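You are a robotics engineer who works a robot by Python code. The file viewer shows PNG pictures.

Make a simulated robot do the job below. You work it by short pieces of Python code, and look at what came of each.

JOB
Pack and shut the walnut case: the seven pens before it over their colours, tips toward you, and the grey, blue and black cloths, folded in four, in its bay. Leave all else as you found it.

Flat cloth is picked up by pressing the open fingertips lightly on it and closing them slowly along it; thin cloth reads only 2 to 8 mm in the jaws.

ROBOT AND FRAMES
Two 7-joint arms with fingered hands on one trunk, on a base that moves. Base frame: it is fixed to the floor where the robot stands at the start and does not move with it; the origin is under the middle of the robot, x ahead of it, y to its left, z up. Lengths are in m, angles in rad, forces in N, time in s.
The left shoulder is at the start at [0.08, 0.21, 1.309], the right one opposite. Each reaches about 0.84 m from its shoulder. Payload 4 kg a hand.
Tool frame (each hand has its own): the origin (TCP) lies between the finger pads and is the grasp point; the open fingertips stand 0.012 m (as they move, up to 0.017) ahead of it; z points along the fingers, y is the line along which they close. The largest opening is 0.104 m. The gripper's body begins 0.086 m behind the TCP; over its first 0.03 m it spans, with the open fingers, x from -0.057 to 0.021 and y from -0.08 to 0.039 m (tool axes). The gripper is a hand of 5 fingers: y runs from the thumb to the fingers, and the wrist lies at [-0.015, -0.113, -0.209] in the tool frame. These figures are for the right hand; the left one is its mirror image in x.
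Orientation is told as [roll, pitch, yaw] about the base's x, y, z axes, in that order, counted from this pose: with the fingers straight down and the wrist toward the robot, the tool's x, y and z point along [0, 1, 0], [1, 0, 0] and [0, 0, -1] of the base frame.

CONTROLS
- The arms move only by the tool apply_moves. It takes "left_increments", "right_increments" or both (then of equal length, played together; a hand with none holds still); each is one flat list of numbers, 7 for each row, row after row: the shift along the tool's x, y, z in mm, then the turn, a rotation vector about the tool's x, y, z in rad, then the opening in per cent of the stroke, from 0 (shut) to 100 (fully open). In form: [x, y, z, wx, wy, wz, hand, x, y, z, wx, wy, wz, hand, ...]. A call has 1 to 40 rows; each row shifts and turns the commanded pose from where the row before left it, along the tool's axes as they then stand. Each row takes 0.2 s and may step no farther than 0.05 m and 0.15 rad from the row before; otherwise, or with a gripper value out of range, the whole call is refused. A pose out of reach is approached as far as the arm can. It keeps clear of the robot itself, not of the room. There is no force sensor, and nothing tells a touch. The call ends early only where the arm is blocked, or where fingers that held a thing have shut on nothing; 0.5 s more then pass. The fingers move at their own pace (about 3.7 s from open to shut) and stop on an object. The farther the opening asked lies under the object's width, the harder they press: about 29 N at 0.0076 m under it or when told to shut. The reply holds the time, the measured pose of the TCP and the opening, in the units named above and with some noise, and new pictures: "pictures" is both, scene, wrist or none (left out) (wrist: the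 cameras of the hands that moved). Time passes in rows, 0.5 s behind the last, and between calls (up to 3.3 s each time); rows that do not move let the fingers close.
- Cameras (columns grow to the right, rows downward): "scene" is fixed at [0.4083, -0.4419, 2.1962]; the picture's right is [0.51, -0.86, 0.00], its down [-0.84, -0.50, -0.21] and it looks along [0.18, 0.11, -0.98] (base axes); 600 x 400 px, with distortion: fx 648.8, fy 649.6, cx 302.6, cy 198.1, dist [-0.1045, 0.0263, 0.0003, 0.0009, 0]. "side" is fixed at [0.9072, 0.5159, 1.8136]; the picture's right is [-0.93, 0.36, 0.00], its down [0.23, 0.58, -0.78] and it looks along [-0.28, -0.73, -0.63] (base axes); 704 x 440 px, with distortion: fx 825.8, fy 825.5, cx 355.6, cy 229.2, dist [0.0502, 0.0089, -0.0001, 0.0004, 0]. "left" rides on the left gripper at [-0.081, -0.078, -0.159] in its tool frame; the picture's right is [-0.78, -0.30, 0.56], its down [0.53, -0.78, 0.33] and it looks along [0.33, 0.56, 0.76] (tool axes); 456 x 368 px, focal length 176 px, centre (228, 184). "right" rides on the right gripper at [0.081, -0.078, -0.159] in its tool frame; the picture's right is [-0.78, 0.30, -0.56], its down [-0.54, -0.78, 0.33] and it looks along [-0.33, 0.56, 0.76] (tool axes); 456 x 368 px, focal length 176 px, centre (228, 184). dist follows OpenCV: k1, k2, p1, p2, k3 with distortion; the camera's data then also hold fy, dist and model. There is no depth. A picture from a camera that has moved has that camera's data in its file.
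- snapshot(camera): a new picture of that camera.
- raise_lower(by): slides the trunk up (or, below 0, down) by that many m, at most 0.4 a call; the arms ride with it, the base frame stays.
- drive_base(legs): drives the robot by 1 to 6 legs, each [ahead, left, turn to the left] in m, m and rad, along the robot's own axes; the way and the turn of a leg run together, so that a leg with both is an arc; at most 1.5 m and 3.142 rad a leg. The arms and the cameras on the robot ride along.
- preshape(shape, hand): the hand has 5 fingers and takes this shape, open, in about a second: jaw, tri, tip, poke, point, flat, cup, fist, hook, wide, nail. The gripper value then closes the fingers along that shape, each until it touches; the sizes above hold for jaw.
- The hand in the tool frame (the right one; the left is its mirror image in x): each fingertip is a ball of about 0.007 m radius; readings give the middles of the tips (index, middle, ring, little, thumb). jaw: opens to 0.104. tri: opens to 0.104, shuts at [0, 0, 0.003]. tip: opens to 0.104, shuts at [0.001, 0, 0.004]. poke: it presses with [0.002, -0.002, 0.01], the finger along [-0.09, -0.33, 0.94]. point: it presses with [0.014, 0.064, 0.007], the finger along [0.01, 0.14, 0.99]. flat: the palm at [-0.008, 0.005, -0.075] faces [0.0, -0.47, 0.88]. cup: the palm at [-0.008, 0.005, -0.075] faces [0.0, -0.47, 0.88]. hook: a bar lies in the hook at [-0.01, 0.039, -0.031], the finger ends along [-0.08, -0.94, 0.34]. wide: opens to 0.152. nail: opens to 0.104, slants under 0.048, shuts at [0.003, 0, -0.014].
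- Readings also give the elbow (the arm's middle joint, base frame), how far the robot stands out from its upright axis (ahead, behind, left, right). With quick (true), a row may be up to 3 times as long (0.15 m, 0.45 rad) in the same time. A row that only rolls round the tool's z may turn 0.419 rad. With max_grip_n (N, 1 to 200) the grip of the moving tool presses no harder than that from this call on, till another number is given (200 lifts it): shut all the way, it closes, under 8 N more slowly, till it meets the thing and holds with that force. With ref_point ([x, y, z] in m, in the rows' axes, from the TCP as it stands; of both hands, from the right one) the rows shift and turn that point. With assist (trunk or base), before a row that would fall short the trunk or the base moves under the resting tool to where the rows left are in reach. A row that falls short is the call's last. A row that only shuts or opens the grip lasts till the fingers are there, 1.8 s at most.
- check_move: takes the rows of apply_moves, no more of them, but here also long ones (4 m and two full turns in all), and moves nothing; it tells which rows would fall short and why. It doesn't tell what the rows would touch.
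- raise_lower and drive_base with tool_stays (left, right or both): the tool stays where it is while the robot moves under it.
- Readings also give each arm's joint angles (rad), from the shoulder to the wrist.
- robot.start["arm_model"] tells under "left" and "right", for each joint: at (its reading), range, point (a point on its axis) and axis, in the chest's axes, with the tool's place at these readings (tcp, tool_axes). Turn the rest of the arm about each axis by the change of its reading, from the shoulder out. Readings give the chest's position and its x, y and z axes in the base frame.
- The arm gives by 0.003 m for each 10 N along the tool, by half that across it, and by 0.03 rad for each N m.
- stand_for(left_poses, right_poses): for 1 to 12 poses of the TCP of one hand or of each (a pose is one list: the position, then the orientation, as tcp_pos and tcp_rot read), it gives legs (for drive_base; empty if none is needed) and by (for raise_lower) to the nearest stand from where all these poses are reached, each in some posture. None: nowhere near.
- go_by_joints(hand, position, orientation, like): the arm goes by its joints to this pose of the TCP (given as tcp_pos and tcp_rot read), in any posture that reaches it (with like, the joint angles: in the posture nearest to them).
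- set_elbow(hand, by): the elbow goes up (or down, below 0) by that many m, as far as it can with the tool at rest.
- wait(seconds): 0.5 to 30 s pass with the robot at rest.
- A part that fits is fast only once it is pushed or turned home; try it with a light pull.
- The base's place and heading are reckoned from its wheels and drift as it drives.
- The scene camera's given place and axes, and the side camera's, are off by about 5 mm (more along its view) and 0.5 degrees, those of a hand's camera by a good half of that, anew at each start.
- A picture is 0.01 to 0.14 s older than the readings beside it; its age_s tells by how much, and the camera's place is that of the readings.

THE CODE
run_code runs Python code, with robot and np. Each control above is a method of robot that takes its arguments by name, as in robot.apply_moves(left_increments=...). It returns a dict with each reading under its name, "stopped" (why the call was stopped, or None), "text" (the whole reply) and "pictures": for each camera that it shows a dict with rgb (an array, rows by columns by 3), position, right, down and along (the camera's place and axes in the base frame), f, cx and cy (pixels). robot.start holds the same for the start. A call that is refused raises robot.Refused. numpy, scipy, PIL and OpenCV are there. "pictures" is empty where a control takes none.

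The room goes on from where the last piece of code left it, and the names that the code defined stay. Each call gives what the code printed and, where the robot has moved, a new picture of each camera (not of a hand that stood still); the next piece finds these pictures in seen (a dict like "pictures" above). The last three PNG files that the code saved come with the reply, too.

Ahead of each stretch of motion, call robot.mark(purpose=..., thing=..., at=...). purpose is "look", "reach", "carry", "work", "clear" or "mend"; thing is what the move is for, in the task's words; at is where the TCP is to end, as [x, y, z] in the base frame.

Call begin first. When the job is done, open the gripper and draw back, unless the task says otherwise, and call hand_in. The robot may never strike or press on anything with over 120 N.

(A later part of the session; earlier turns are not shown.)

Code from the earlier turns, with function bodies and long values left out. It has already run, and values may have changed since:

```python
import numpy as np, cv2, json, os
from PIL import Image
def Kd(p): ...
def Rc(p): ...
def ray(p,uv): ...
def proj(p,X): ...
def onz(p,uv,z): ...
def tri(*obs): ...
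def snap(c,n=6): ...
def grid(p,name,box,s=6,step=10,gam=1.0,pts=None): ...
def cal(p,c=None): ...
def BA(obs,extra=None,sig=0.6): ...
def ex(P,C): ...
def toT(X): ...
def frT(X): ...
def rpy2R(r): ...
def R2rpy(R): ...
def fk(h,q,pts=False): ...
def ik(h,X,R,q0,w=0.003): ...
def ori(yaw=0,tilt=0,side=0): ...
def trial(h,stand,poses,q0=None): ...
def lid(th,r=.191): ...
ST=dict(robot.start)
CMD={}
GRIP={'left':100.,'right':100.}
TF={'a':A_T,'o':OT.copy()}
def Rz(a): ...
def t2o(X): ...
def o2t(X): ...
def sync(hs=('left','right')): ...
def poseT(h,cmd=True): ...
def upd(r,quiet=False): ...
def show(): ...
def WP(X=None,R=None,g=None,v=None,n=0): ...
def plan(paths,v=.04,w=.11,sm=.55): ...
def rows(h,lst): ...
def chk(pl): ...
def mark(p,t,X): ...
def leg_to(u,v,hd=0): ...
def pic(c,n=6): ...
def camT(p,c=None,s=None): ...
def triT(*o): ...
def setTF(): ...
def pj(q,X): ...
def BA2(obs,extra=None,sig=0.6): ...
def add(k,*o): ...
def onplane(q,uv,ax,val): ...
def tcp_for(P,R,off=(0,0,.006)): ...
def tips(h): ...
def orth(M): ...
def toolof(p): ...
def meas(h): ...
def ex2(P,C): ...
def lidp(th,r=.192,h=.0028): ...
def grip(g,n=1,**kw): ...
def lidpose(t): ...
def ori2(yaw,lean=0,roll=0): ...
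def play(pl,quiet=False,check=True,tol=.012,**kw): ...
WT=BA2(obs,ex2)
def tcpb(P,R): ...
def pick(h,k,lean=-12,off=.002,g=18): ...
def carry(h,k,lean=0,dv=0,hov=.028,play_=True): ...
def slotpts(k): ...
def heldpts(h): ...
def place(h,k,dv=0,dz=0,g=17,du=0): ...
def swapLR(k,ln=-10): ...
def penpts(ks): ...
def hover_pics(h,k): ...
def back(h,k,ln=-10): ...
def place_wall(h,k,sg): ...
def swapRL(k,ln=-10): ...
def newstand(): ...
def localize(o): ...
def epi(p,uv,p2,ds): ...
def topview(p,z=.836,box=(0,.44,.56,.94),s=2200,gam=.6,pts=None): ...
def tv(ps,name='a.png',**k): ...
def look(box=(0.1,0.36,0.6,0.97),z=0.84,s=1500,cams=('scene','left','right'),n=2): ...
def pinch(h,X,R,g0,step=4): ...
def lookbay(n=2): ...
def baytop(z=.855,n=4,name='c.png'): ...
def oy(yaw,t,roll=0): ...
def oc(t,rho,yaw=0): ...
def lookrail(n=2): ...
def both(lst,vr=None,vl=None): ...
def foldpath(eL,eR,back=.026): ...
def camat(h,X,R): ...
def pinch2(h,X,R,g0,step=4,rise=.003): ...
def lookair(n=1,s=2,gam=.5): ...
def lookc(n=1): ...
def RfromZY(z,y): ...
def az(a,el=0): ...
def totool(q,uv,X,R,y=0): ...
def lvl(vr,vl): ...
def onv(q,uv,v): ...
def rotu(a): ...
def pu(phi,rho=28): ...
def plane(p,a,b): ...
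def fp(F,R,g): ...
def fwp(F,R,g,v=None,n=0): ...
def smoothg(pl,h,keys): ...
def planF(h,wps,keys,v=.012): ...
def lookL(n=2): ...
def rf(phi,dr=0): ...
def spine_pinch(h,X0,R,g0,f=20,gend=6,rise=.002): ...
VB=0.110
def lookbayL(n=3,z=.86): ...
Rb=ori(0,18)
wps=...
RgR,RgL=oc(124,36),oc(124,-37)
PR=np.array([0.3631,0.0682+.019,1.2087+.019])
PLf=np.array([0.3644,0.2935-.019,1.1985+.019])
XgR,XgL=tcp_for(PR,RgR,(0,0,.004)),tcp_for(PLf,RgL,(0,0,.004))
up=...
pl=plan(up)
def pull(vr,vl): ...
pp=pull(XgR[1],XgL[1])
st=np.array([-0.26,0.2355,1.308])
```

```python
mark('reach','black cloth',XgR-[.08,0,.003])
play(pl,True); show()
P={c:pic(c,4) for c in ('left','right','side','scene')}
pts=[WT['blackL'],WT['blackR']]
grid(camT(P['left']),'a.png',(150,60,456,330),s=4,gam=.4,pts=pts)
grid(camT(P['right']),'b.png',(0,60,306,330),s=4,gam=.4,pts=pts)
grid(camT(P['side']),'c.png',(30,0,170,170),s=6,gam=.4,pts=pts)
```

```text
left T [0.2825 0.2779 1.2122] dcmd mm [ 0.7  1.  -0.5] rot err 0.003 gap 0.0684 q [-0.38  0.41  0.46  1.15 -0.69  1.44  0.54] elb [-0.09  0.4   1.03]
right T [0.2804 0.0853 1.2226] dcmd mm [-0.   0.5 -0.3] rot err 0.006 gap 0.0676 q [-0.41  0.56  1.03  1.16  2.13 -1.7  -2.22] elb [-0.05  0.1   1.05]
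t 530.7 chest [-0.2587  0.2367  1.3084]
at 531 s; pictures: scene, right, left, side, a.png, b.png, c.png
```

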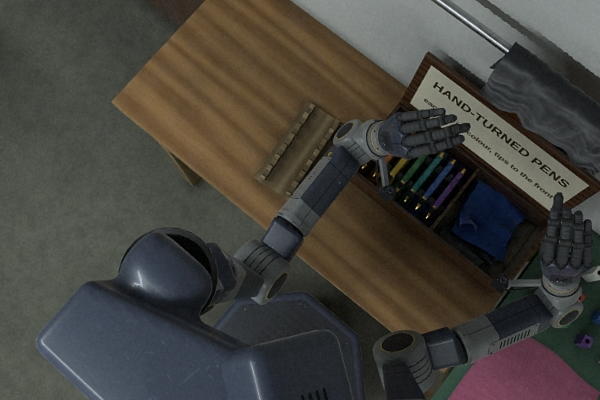

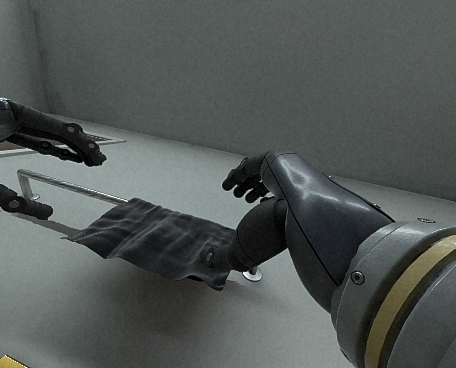

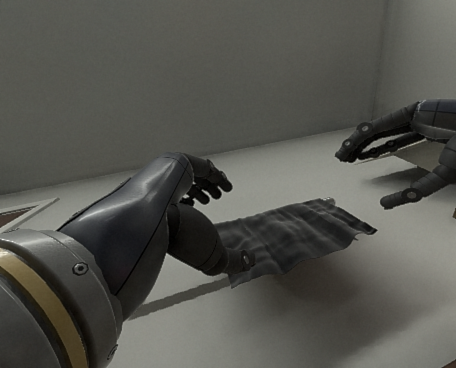

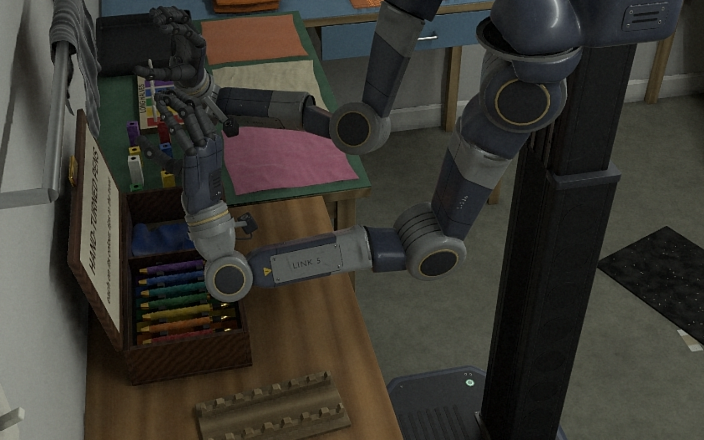

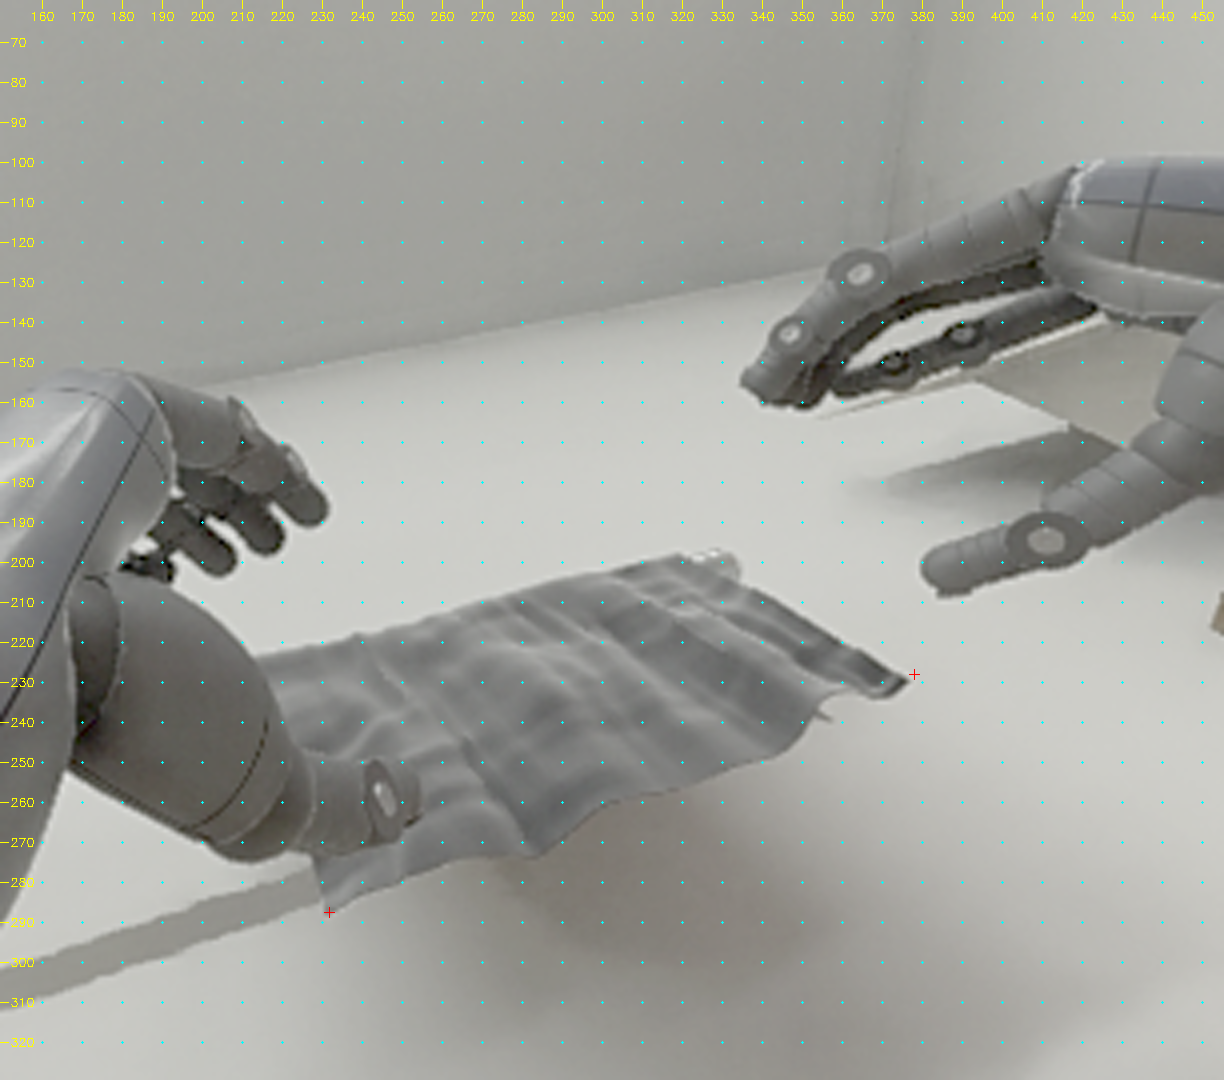

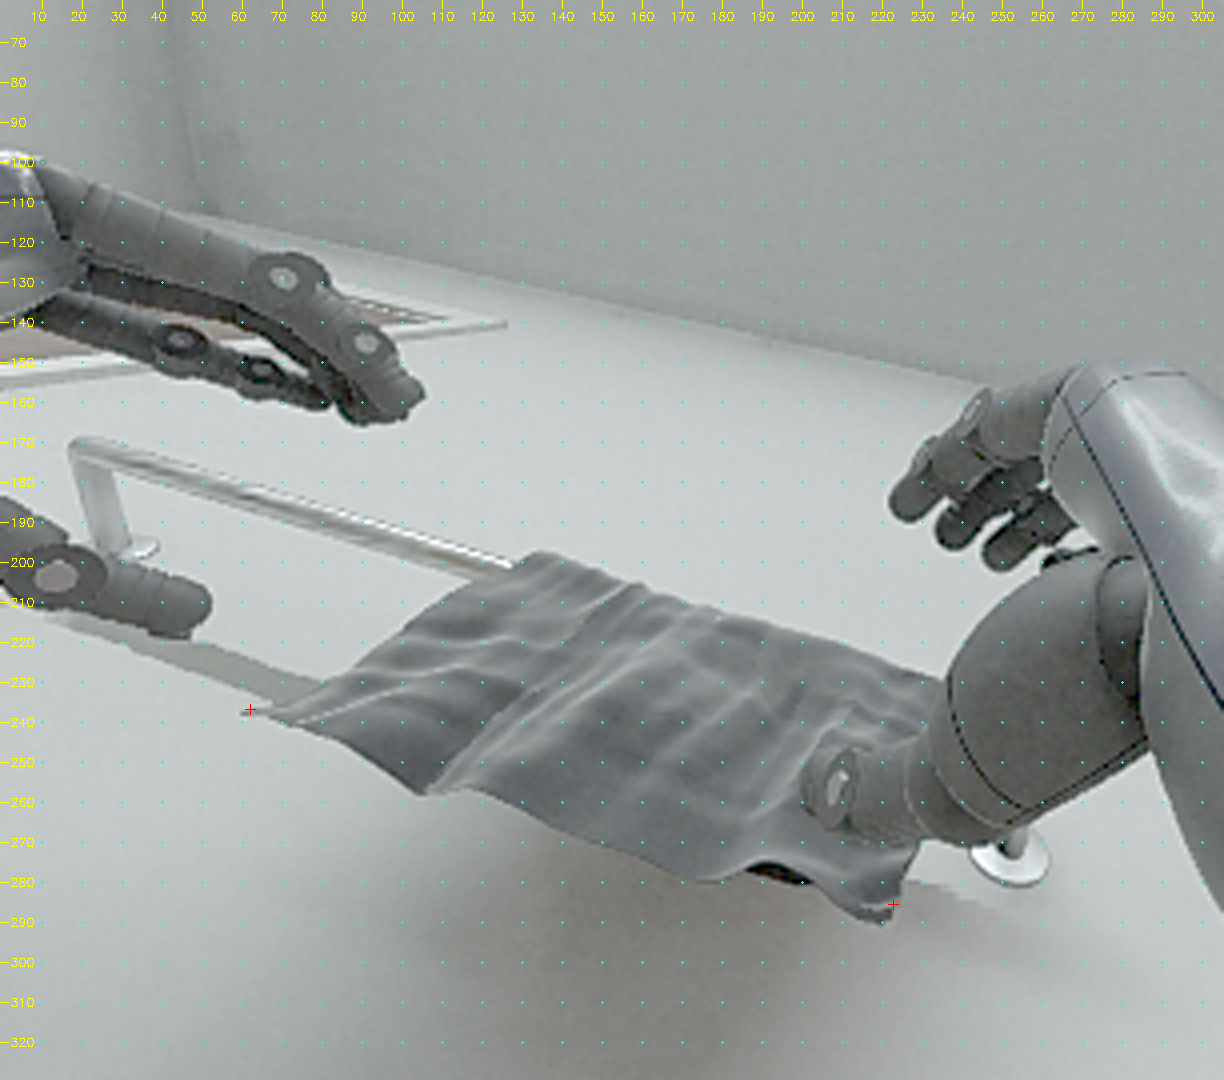

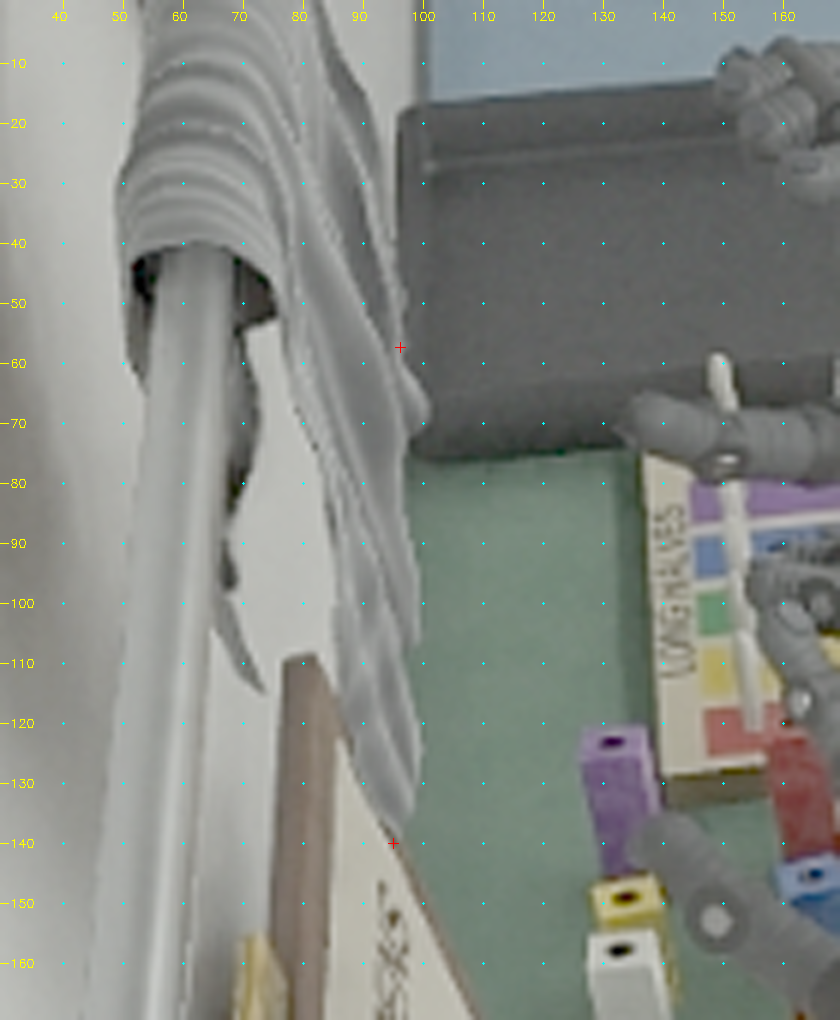

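```python
for n,a,b in [('L',(231.5,287),(60,238)),('R',(376.5,230),(221.5,286.5)),('backR',(357.5,239.5),(203,280)),('edge1',(283,273.5),(106,258)),('edge2',(358,232.5),(192,274.5)),('edge3',(345,248),(177,279.5))]:
    print(n,triT((P['left'],a),(P['right'],b)))
for uv in [(240,282),(250,279),(262,275)]:
    print(uv); epi(P['left'],uv,[P['right']],[.23,.24,.25,.26])
for uv in [(215,288),(208,283),(200,276)]:
    print(uv); epi(P['right'],uv,[P['left']],[.23,.24,.25,.26])
grid(camT(P['right']),'a.png',(175,255,245,300),s=14,gam=.35)
grid(camT(P['left']),'b.png',(335,205,390,255),s=14,gam=.35)
```

```text
L (array([0.3635, 0.2937, 1.197 ]), [array([0.4, 1.2]), array([ 0.7, -0.9])])
R (array([0.3664, 0.0697, 1.2095]), [array([-0.1, -0.1]), array([-0.1,  0.2])])
backR (array([0.3776, 0.0954, 1.2163]), [array([-0.8, -1.2]), array([-0.5,  1.5])])
edge1 (array([0.3761, 0.2261, 1.2013]), [array([0.3, 0.6]), array([ 0.4, -0.6])])
edge2 (array([0.3576, 0.1064, 1.2063]), [array([0.6, 0.8]), array([ 0.4, -1.1])])
edge3 (array([0.377 , 0.1259, 1.207 ]), [array([0.1, 0.2]), array([ 0.1, -0.2])])
(240, 282)
[0.358 0.283 1.197] [[66.1, 236.2]]
[0.366 0.282 1.203] [[72.7, 238.3]]
[0.374 0.281 1.209] [[78.9, 240.3]]
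[0.381 0.28  1.216] [[84.7, 242.1]]
(250, 279)
[0.357 0.271 1.195] [[71.9, 238.8]]
[0.365 0.27  1.202] [[78.7, 241.0]]
[0.373 0.268 1.208] [[85.1, 243.0]]
[0.38  0.267 1.214] [[91.0, 244.9]]
(262, 275)
[0.355 0.257 1.194] [[79.0, 241.7]]
[0.363 0.255 1.2  ] [[86.0, 243.9]]
[0.371 0.253 1.206] [[92.5, 246.0]]
[0.378 0.251 1.212] [[98.6, 247.9]]
(215, 288)
[0.359 0.075 1.199] [[381.4, 230.7]]
[0.367 0.076 1.206] [[375.4, 233.0]]
[0.375 0.077 1.212] [[369.9, 235.2]]
[0.383 0.078 1.218] [[364.6, 237.3]]
(208, 283)
[0.357 0.085 1.201] [[375.5, 230.7]]
[0.365 0.086 1.207] [[369.5, 233.1]]
[0.372 0.087 1.213] [[363.8, 235.3]]
[0.38  0.089 1.219] [[358.5, 237.4]]
(200, 276)
[0.353 0.096 1.203] [[368.0, 229.8]]
[0.361 0.097 1.209] [[361.9, 232.2]]
[0.368 0.099 1.215] [[356.1, 234.4]]
[0.376 0.101 1.221] [[350.7, 236.5]]
at 531 s; pictures: a.png, b.png
```

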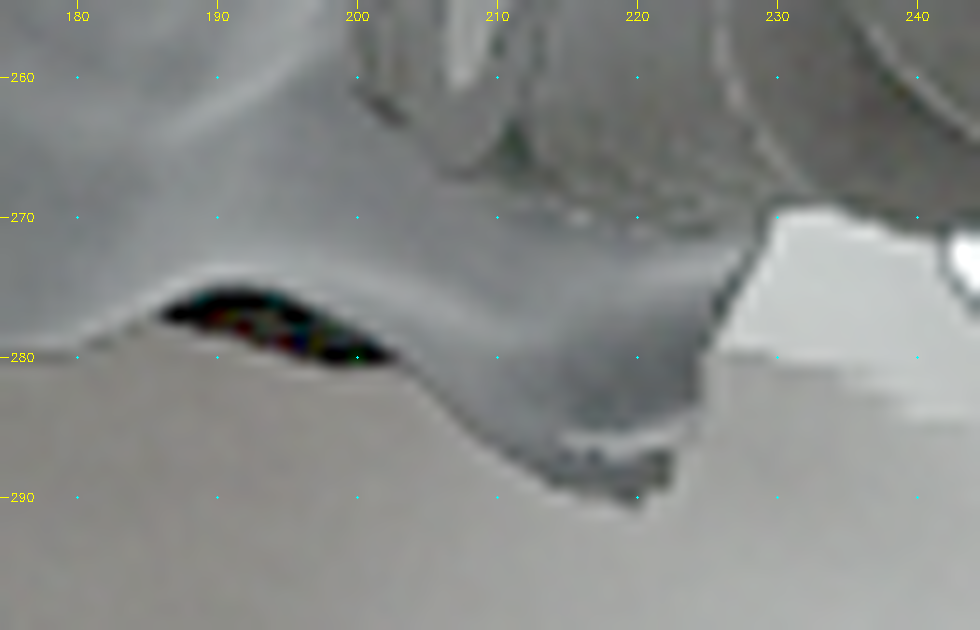

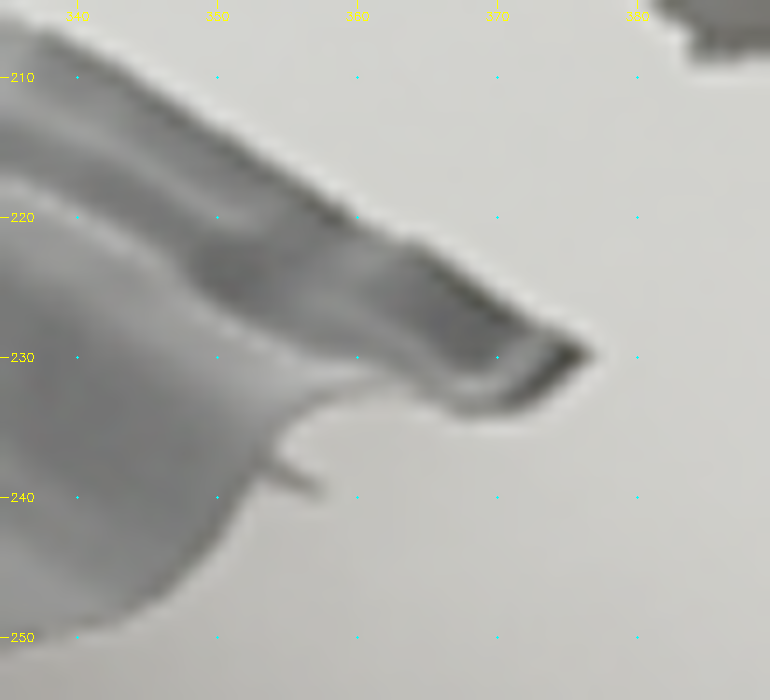

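```python
PR=np.array([0.366,0.0885,1.228]); PLf=np.array([0.365,0.2745,1.218])
XgR,XgL=tcp_for(PR,RgR,(0,0,.004)),tcp_for(PLf,RgL,(0,0,.004))
o=np.array([.004,0,-.004])
pl=plan({'left':[WP(XgL+o-[.02,0,.001],RgL,g=65,v=.025),WP(XgL+o,RgL,g=65,v=.012),WP(g=32,n=6)],'right':[WP(XgR+o-[.02,0,.001],RgR,g=65),WP(XgR+o,RgR,g=65),WP(g=32)]})
mark('reach','black cloth',XgR)
play(pl,True); show()
P={c:pic(c,4) for c in ('left','right','side')}
grid(camT(P['left']),'a.png',(190,130,456,290),s=5,gam=.4)
grid(camT(P['right']),'b.png',(0,130,266,290),s=5,gam=.4)
grid(camT(P['side']),'c.png',(30,0,170,170),s=6,gam=.4)
```

```text
left T [0.367  0.2775 1.2117] dcmd mm [ 0.7  0.6 -0.5] rot err 0.004 gap 0.0354 q [-0.22  0.72  0.41  0.69 -0.78  1.57  0.47] elb [-0.    0.4   1.07]
right T [0.3678 0.0869 1.2218] dcmd mm [ 0.5  0.7 -0.4] rot err 0.000 gap 0.0203 q [-0.16  0.83  0.92  0.68  1.95 -1.77 -2.41] elb [0.03 0.07 1.1 ]
t 535.3 chest [-0.2578  0.2367  1.3084]
at 535 s; pictures: scene, right, left, side, a.png, b.png, c.png
```

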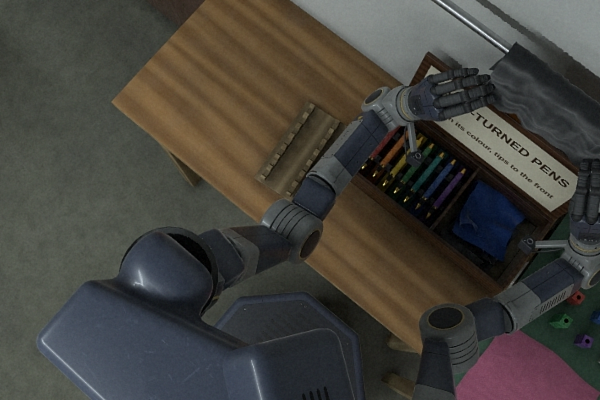

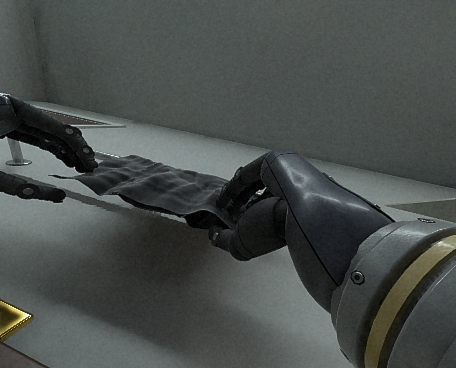

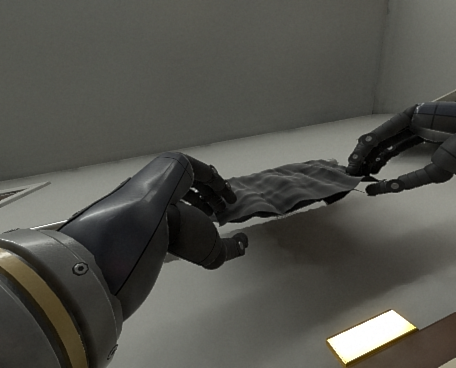

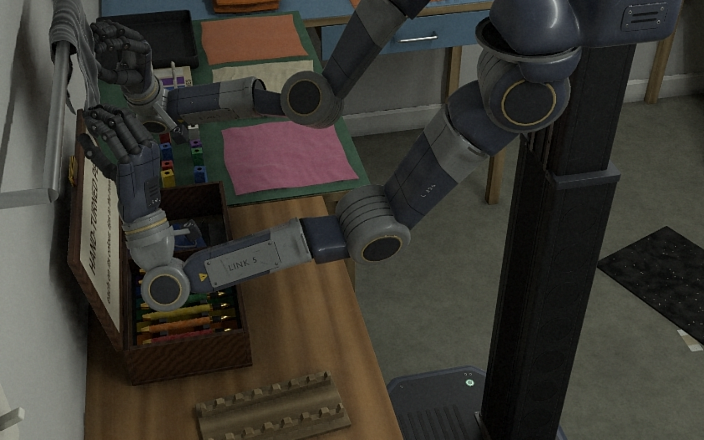

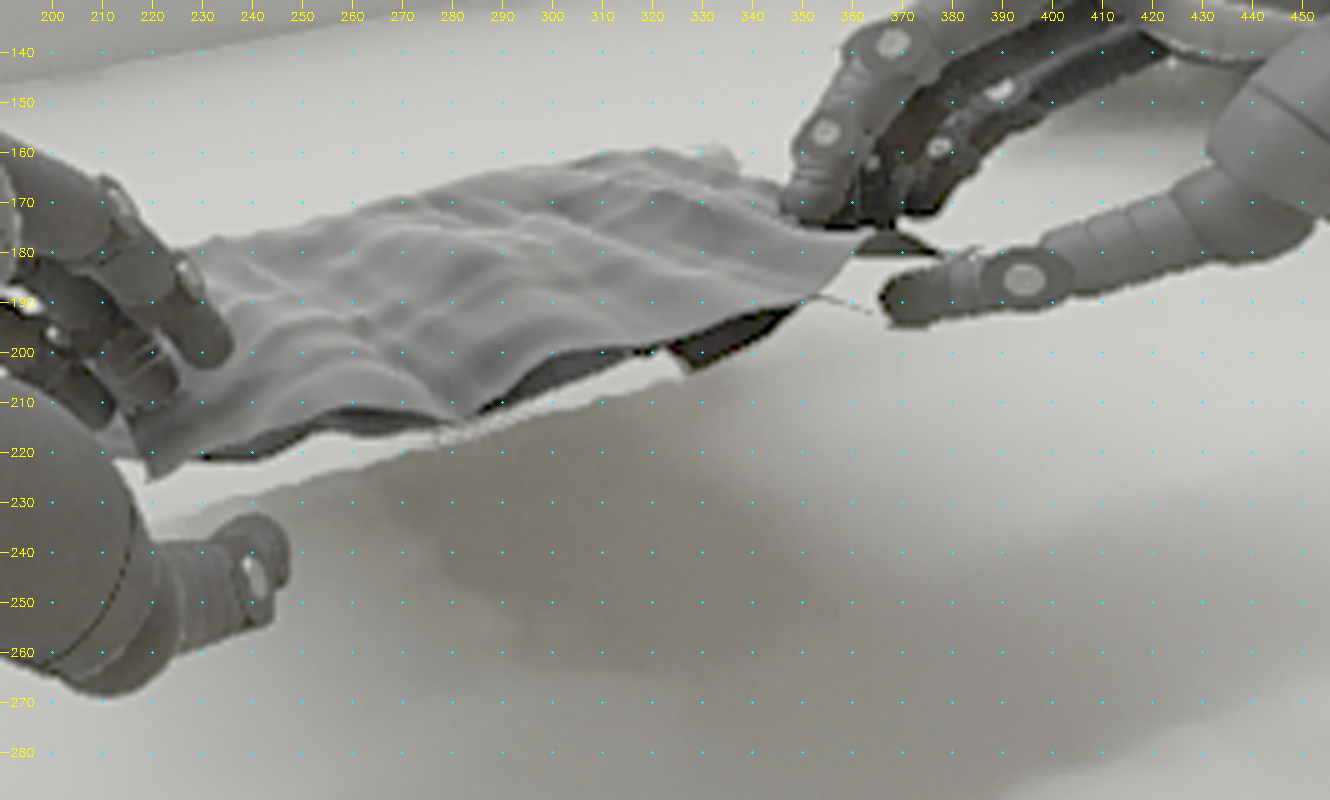

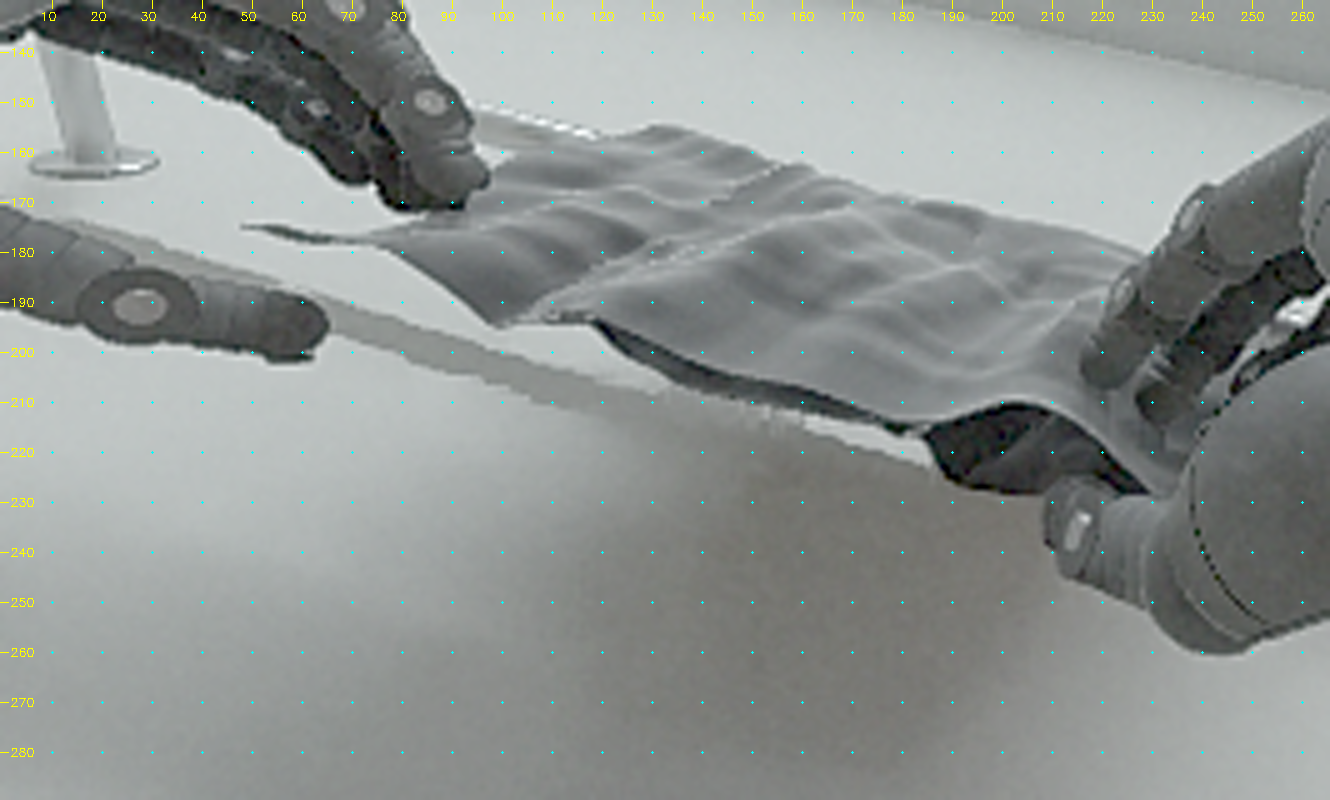

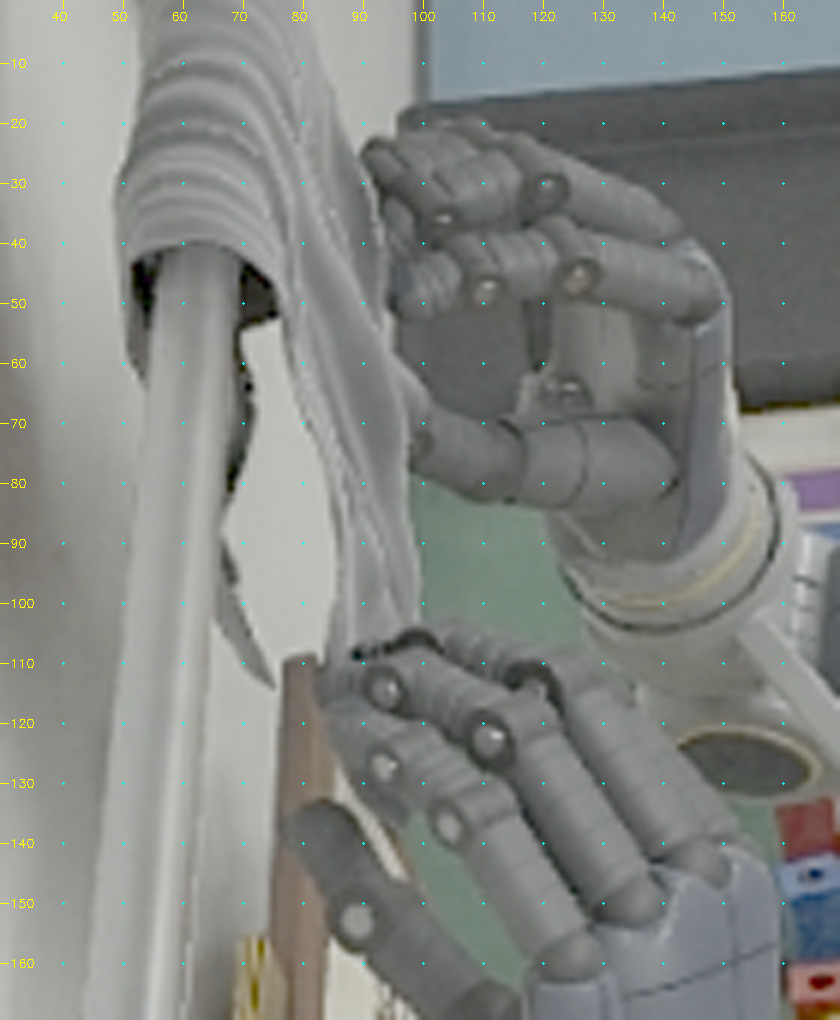

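```python
XL,_=poseT('left'); XR,_=poseT('right')
d=np.array([-.002,0,.004])
gsL=[26,20,14,8,2,0,0,0]; gsR=[18,15,12,8,2,0,0,0]
seqL=[(XL+d*min(1,(i+1)/2),RgL,g) for i,g in enumerate(gsL)]; seqR=[(XR+d*min(1,(i+1)/2),RgR,g) for i,g in enumerate(gsR)]
r=robot.apply_moves(left_increments=rows('left',seqL),right_increments=rows('right',seqR),max_grip_n=12); upd(r,True); print(r.get('stopped'))
CMD['left']=(t2o(seqL[-1][0]),Rz(TF['a'])@RgL); CMD['right']=(t2o(seqR[-1][0]),Rz(TF['a'])@RgR); GRIP['left']=GRIP['right']=0
show(); print(np.round(ST['right_fingertips'],4)); print(np.round(ST['left_fingertips'],4))
P={c:pic(c,4) for c in ('left','right','side')}
grid(camT(P['left']),'a.png',(190,130,456,290),s=5,gam=.4)
grid(camT(P['right']),'b.png',(0,130,266,290),s=5,gam=.4)
grid(camT(P['side']),'c.png',(30,0,170,170),s=6,gam=.4)
```

```text
None
left T [0.3645 0.2772 1.215 ] dcmd mm [ 0.1  0.3 -1.3] rot err 0.004 gap 0.0049 q [-0.22  0.71  0.41  0.72 -0.78  1.56  0.48] elb [-0.01  0.4   1.07]
right T [0.3656 0.0869 1.2258] dcmd mm [ 0.3  0.8 -0.4] rot err 0.001 gap 0.0023 q [-0.17  0.82  0.92  0.72  1.96 -1.76 -2.39] elb [0.02 0.08 1.09]
t 538.1 chest [-0.2578  0.2367  1.3084]
[[ 0.0061  0.0069  0.0044]
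 [-0.0112  0.0053  0.0026]
 [-0.0276  0.0022 -0.0003]
 [-0.0432  0.0043 -0.0121]
 [ 0.     -0.0051  0.0005]]
[[-0.0054  0.0086  0.0046]
 [ 0.0116  0.007   0.0032]
 [ 0.0282  0.0036  0.0015]
 [ 0.0424  0.0058 -0.0116]
 [-0.0011 -0.0038 -0.0003]]
at 538 s; pictures: scene, right, left, side, a.png, b.png, c.png
```

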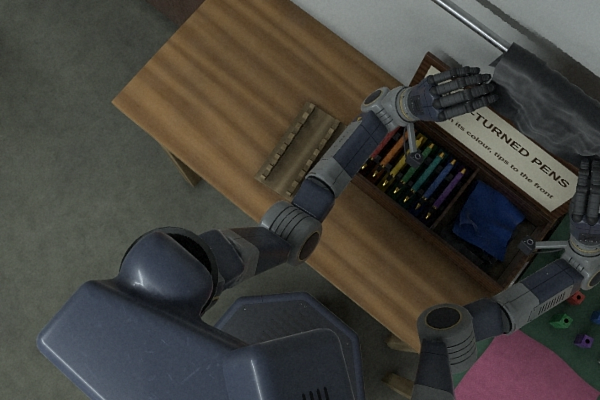

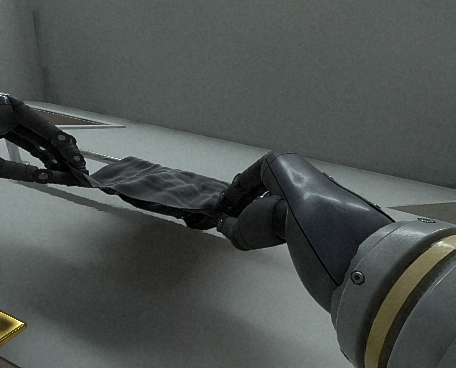

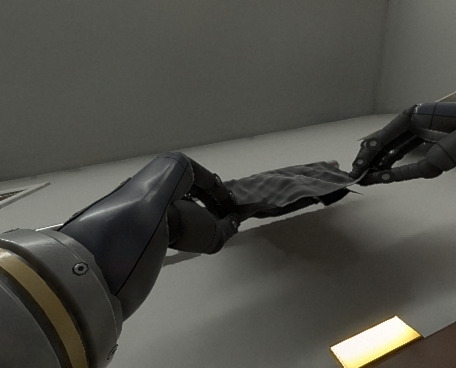

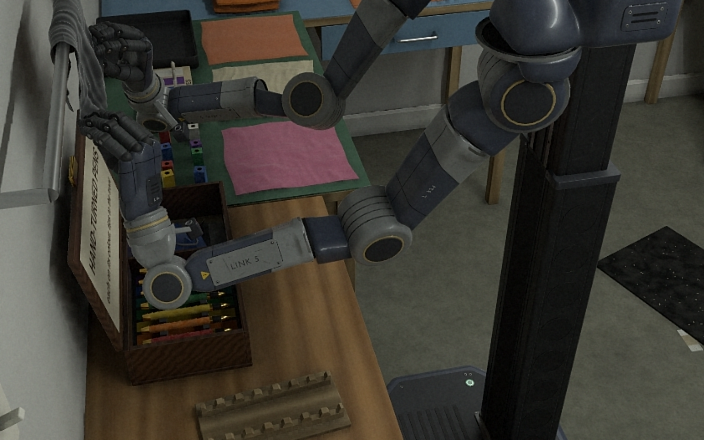

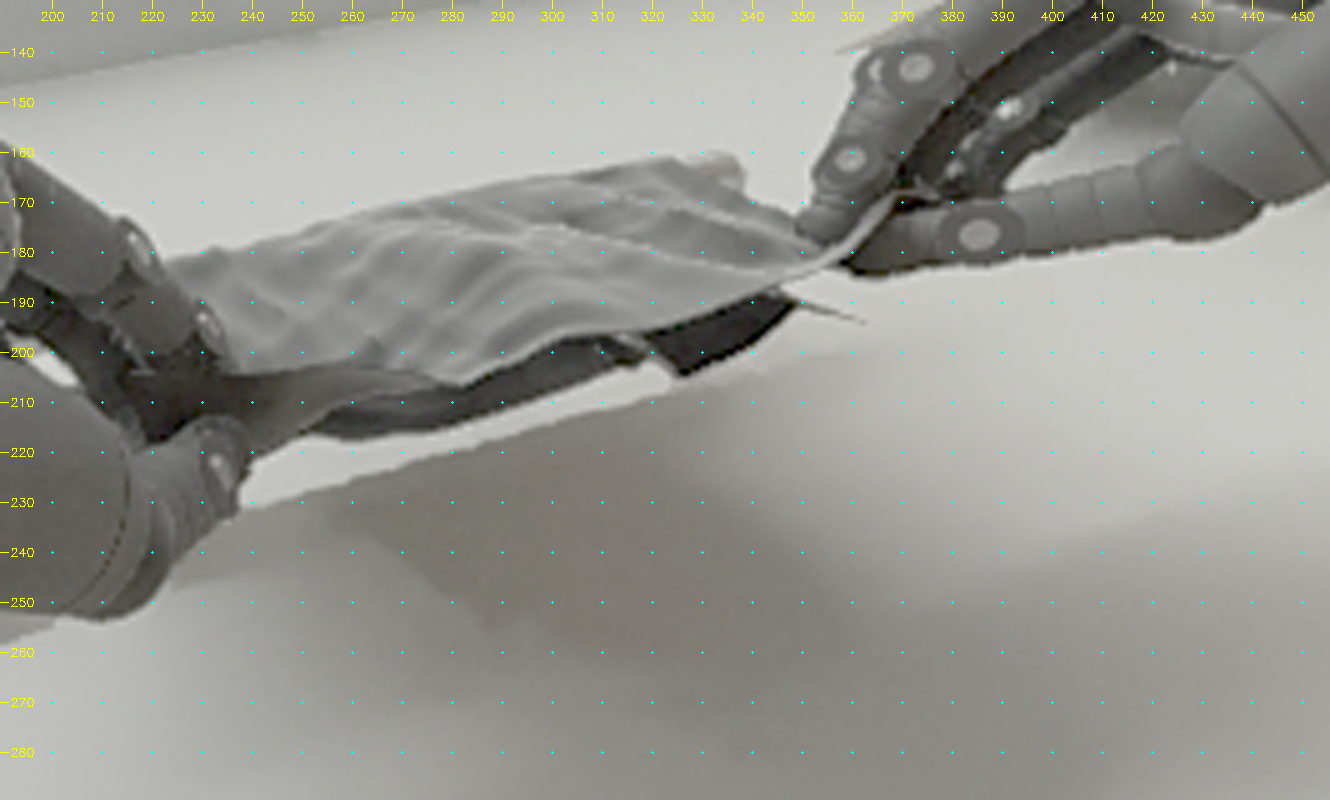

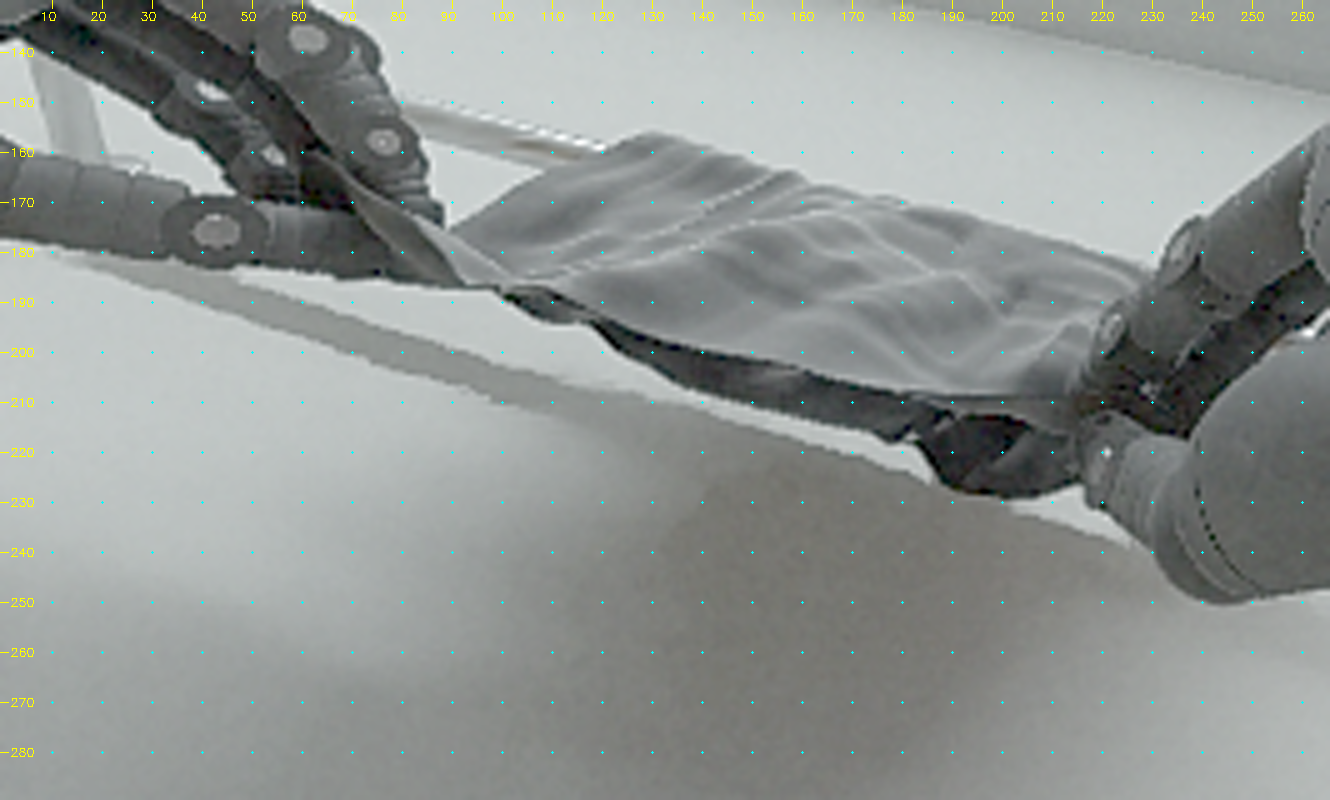

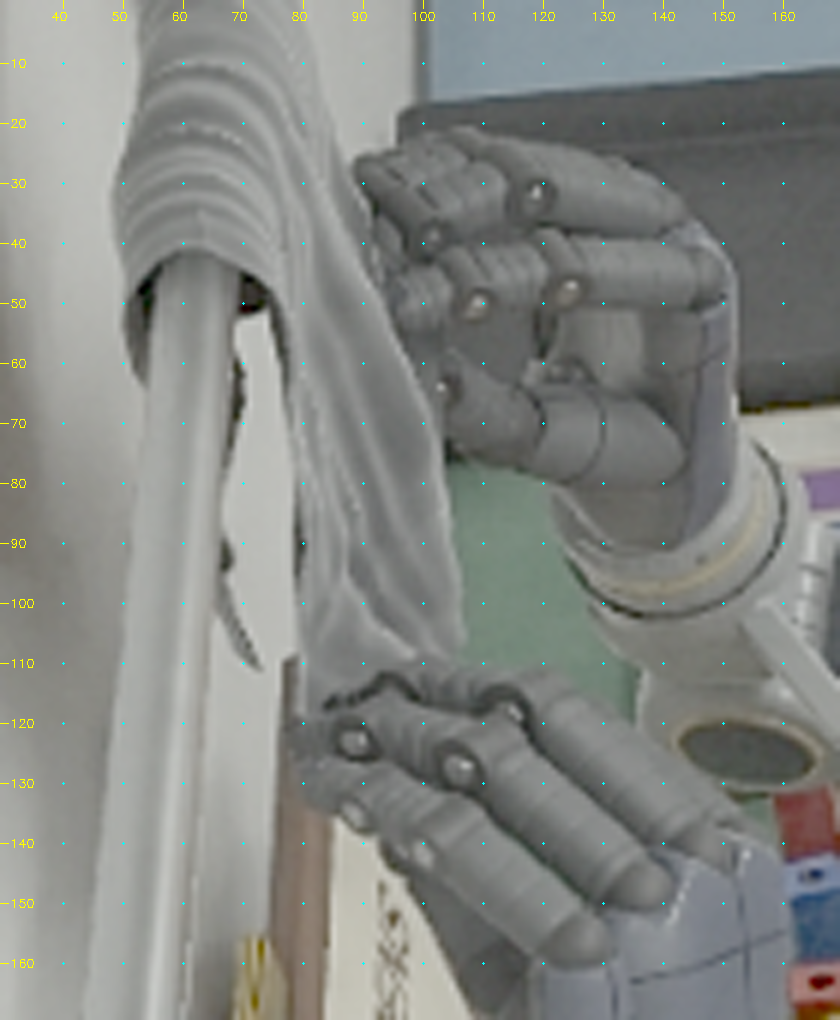

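```python
def pull(vr,vl):
    o={'left':[],'right':[]}
    for u,z,t,rho in [(0.305,1.22,108,35),(0.245,1.21,80,33),(0.20,1.195,50,31),(0.20,1.18,17,28)]:
        o['right'].append(WP([u,vr,z],oc(t,rho,-8 if t<60 else 0),g=0,v=.02)); o['left'].append(WP([u,vl,z-.004*(t>60)],oc(t,-rho),g=0,v=.02))
    return o
pl=plan(pull(0.0862,0.277)); chk(pl)
mark('carry','black cloth',[0.20,0.086,1.18])
play(pl,True); show(); print(np.round(ST['right_fingertips'],4)); print(np.round(ST['left_fingertips'],4))
P=lookair(2,gam=.45)
```

```text
20 rows: every row is in reach
left fingertips at the last pose, as now bent (base frame): [[0.734, -0.499, 1.18], [0.735, -0.484, 1.173], [0.738, -0.468, 1.166], [0.741, -0.45, 1.171], [0.723, -0.491, 1.178]]
right fingertips at the last pose, as now bent (base frame): [[0.704, -0.673, 1.181], [0.701, -0.688, 1.174], [0.694, -0.704, 1.168], [0.689, -0.722, 1.172], [0.692, -0.677, 1.178]]
left T [0.2009 0.2775 1.1792] dcmd mm [ 0.9  0.5 -0.8] rot err 0.007 gap 0.0031 q [ 0.59  0.77 -0.98  2.24  0.45 -1.51  1.  ] elb [-0.02  0.57  1.08]
right T [0.2005 0.0865 1.1798] dcmd mm [ 0.5  0.3 -0.2] rot err 0.004 gap 0.0013 q [-0.57  0.62  0.79  2.31  0.13 -1.85 -0.  ] elb [-0.05  0.13  1.05]
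t 545.1 chest [-0.2591  0.2373  1.3077]
[[ 0.0069  0.0066  0.0041]
 [-0.0102  0.0058  0.0026]
 [-0.0271  0.0008 -0.0002]
 [-0.0437  0.003  -0.0115]
 [ 0.0016 -0.0023  0.0012]]
[[-0.007   0.0096  0.0032]
 [ 0.0093  0.0057  0.003 ]
 [ 0.0273  0.0027  0.0004]
 [ 0.0429  0.0034 -0.0116]
 [-0.0011 -0.0038 -0.0003]]
at 546 s; pictures: scene, right, left, side, a.png, b.png
```

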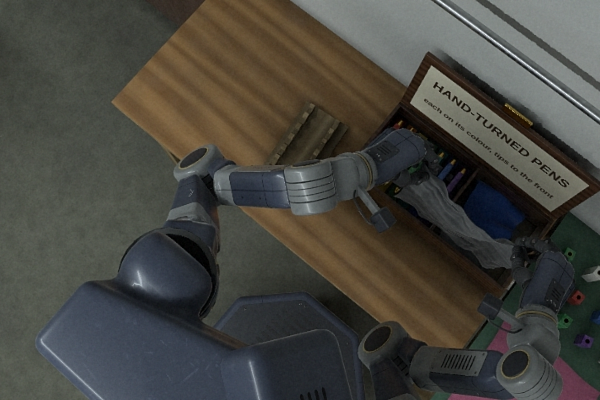

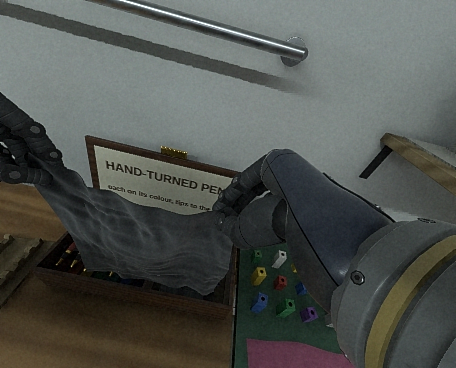

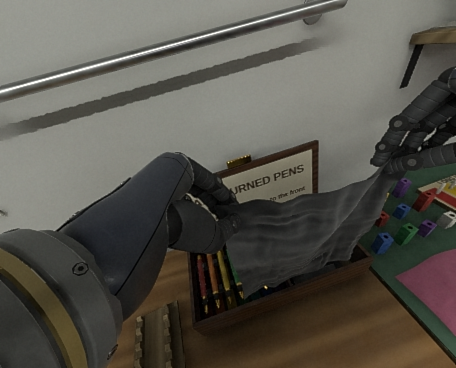

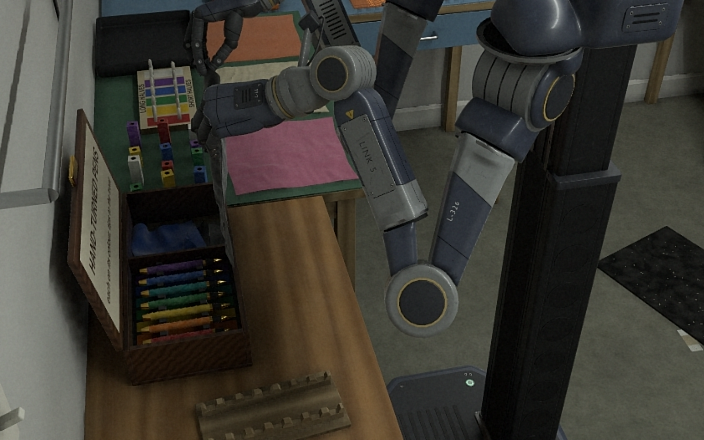

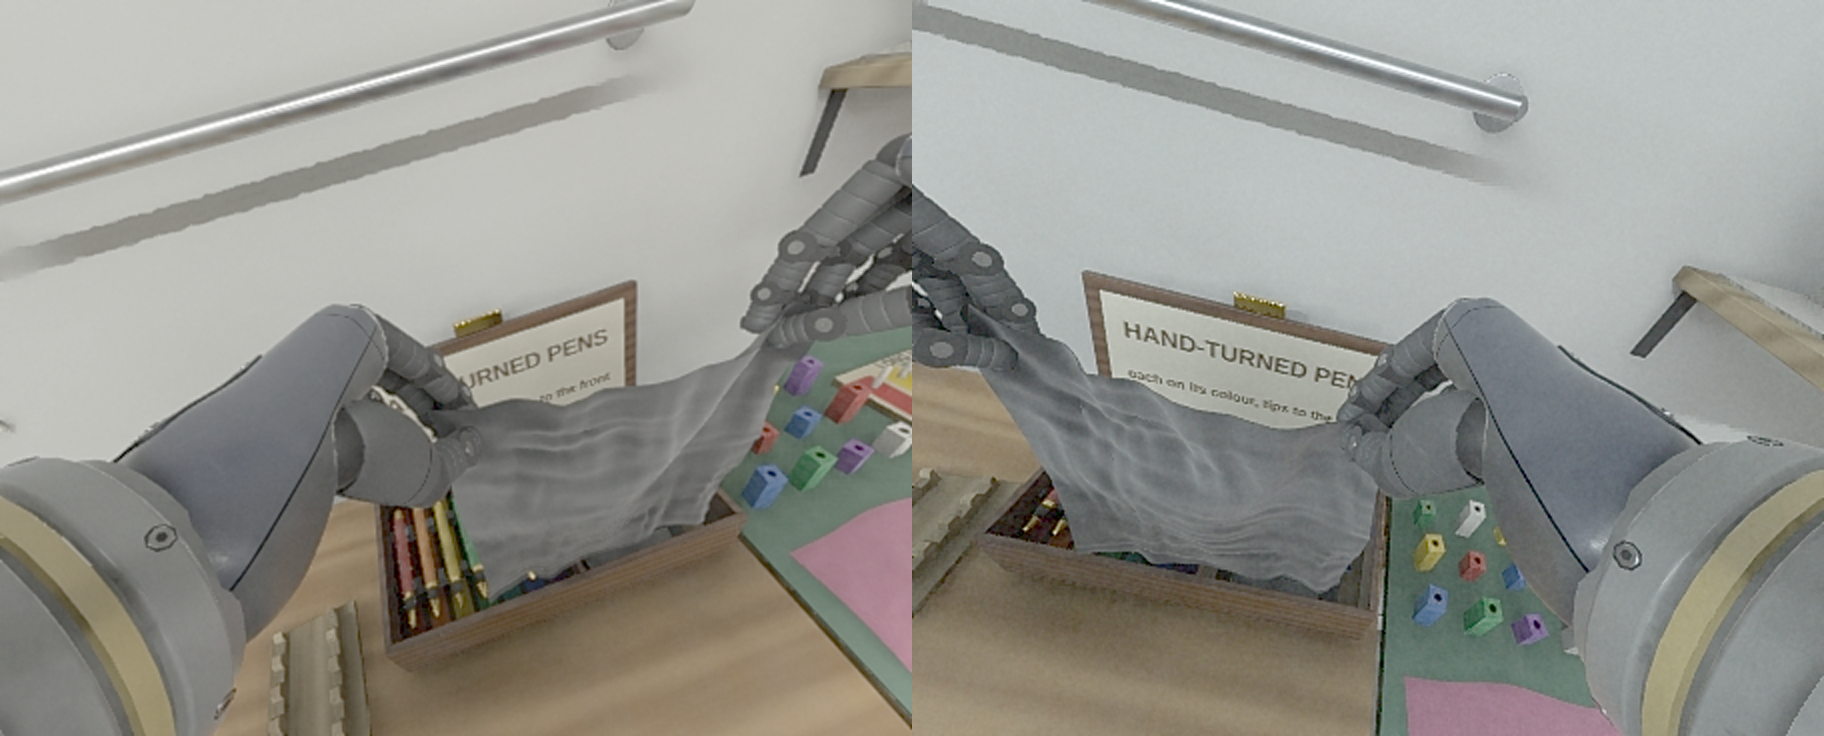

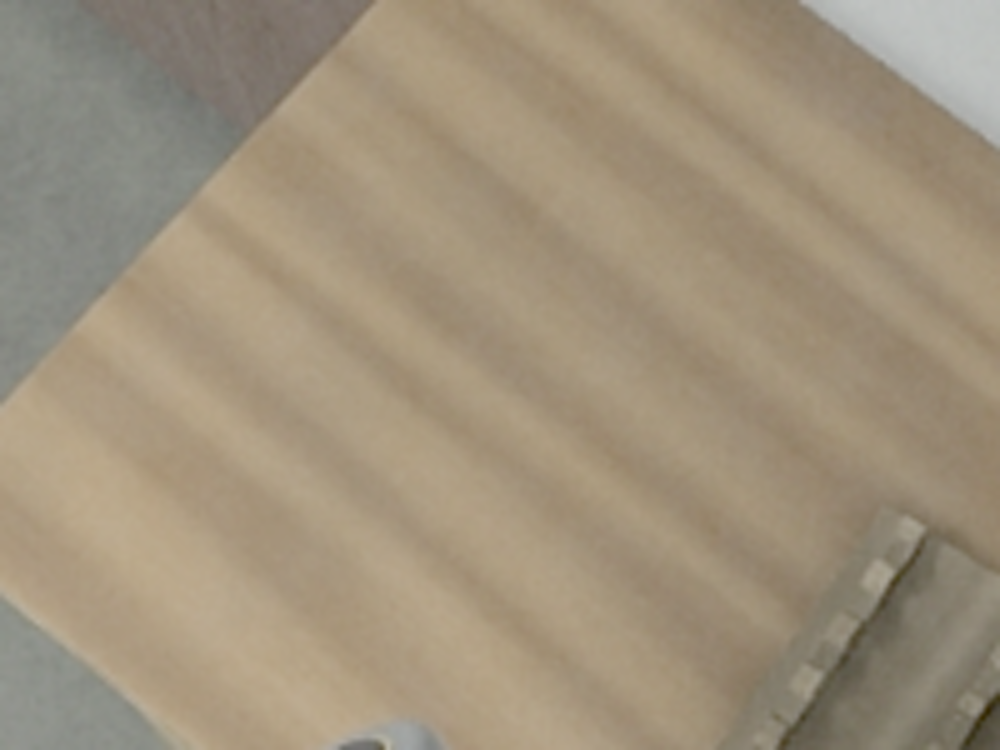

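```python
P={c:pic(c,4) for c in ('left','right','side','scene')}
grid(camT(P['left']),'a.png',(200,125,440,315),s=6,gam=.4)
grid(camT(P['right']),'b.png',(10,125,260,315),s=6,gam=.4)
grid(camT(P['left']),'c.png',(355,130,430,205),s=14,gam=.35)
```

```text
at 547 s; pictures: a.png, b.png, c.png
```

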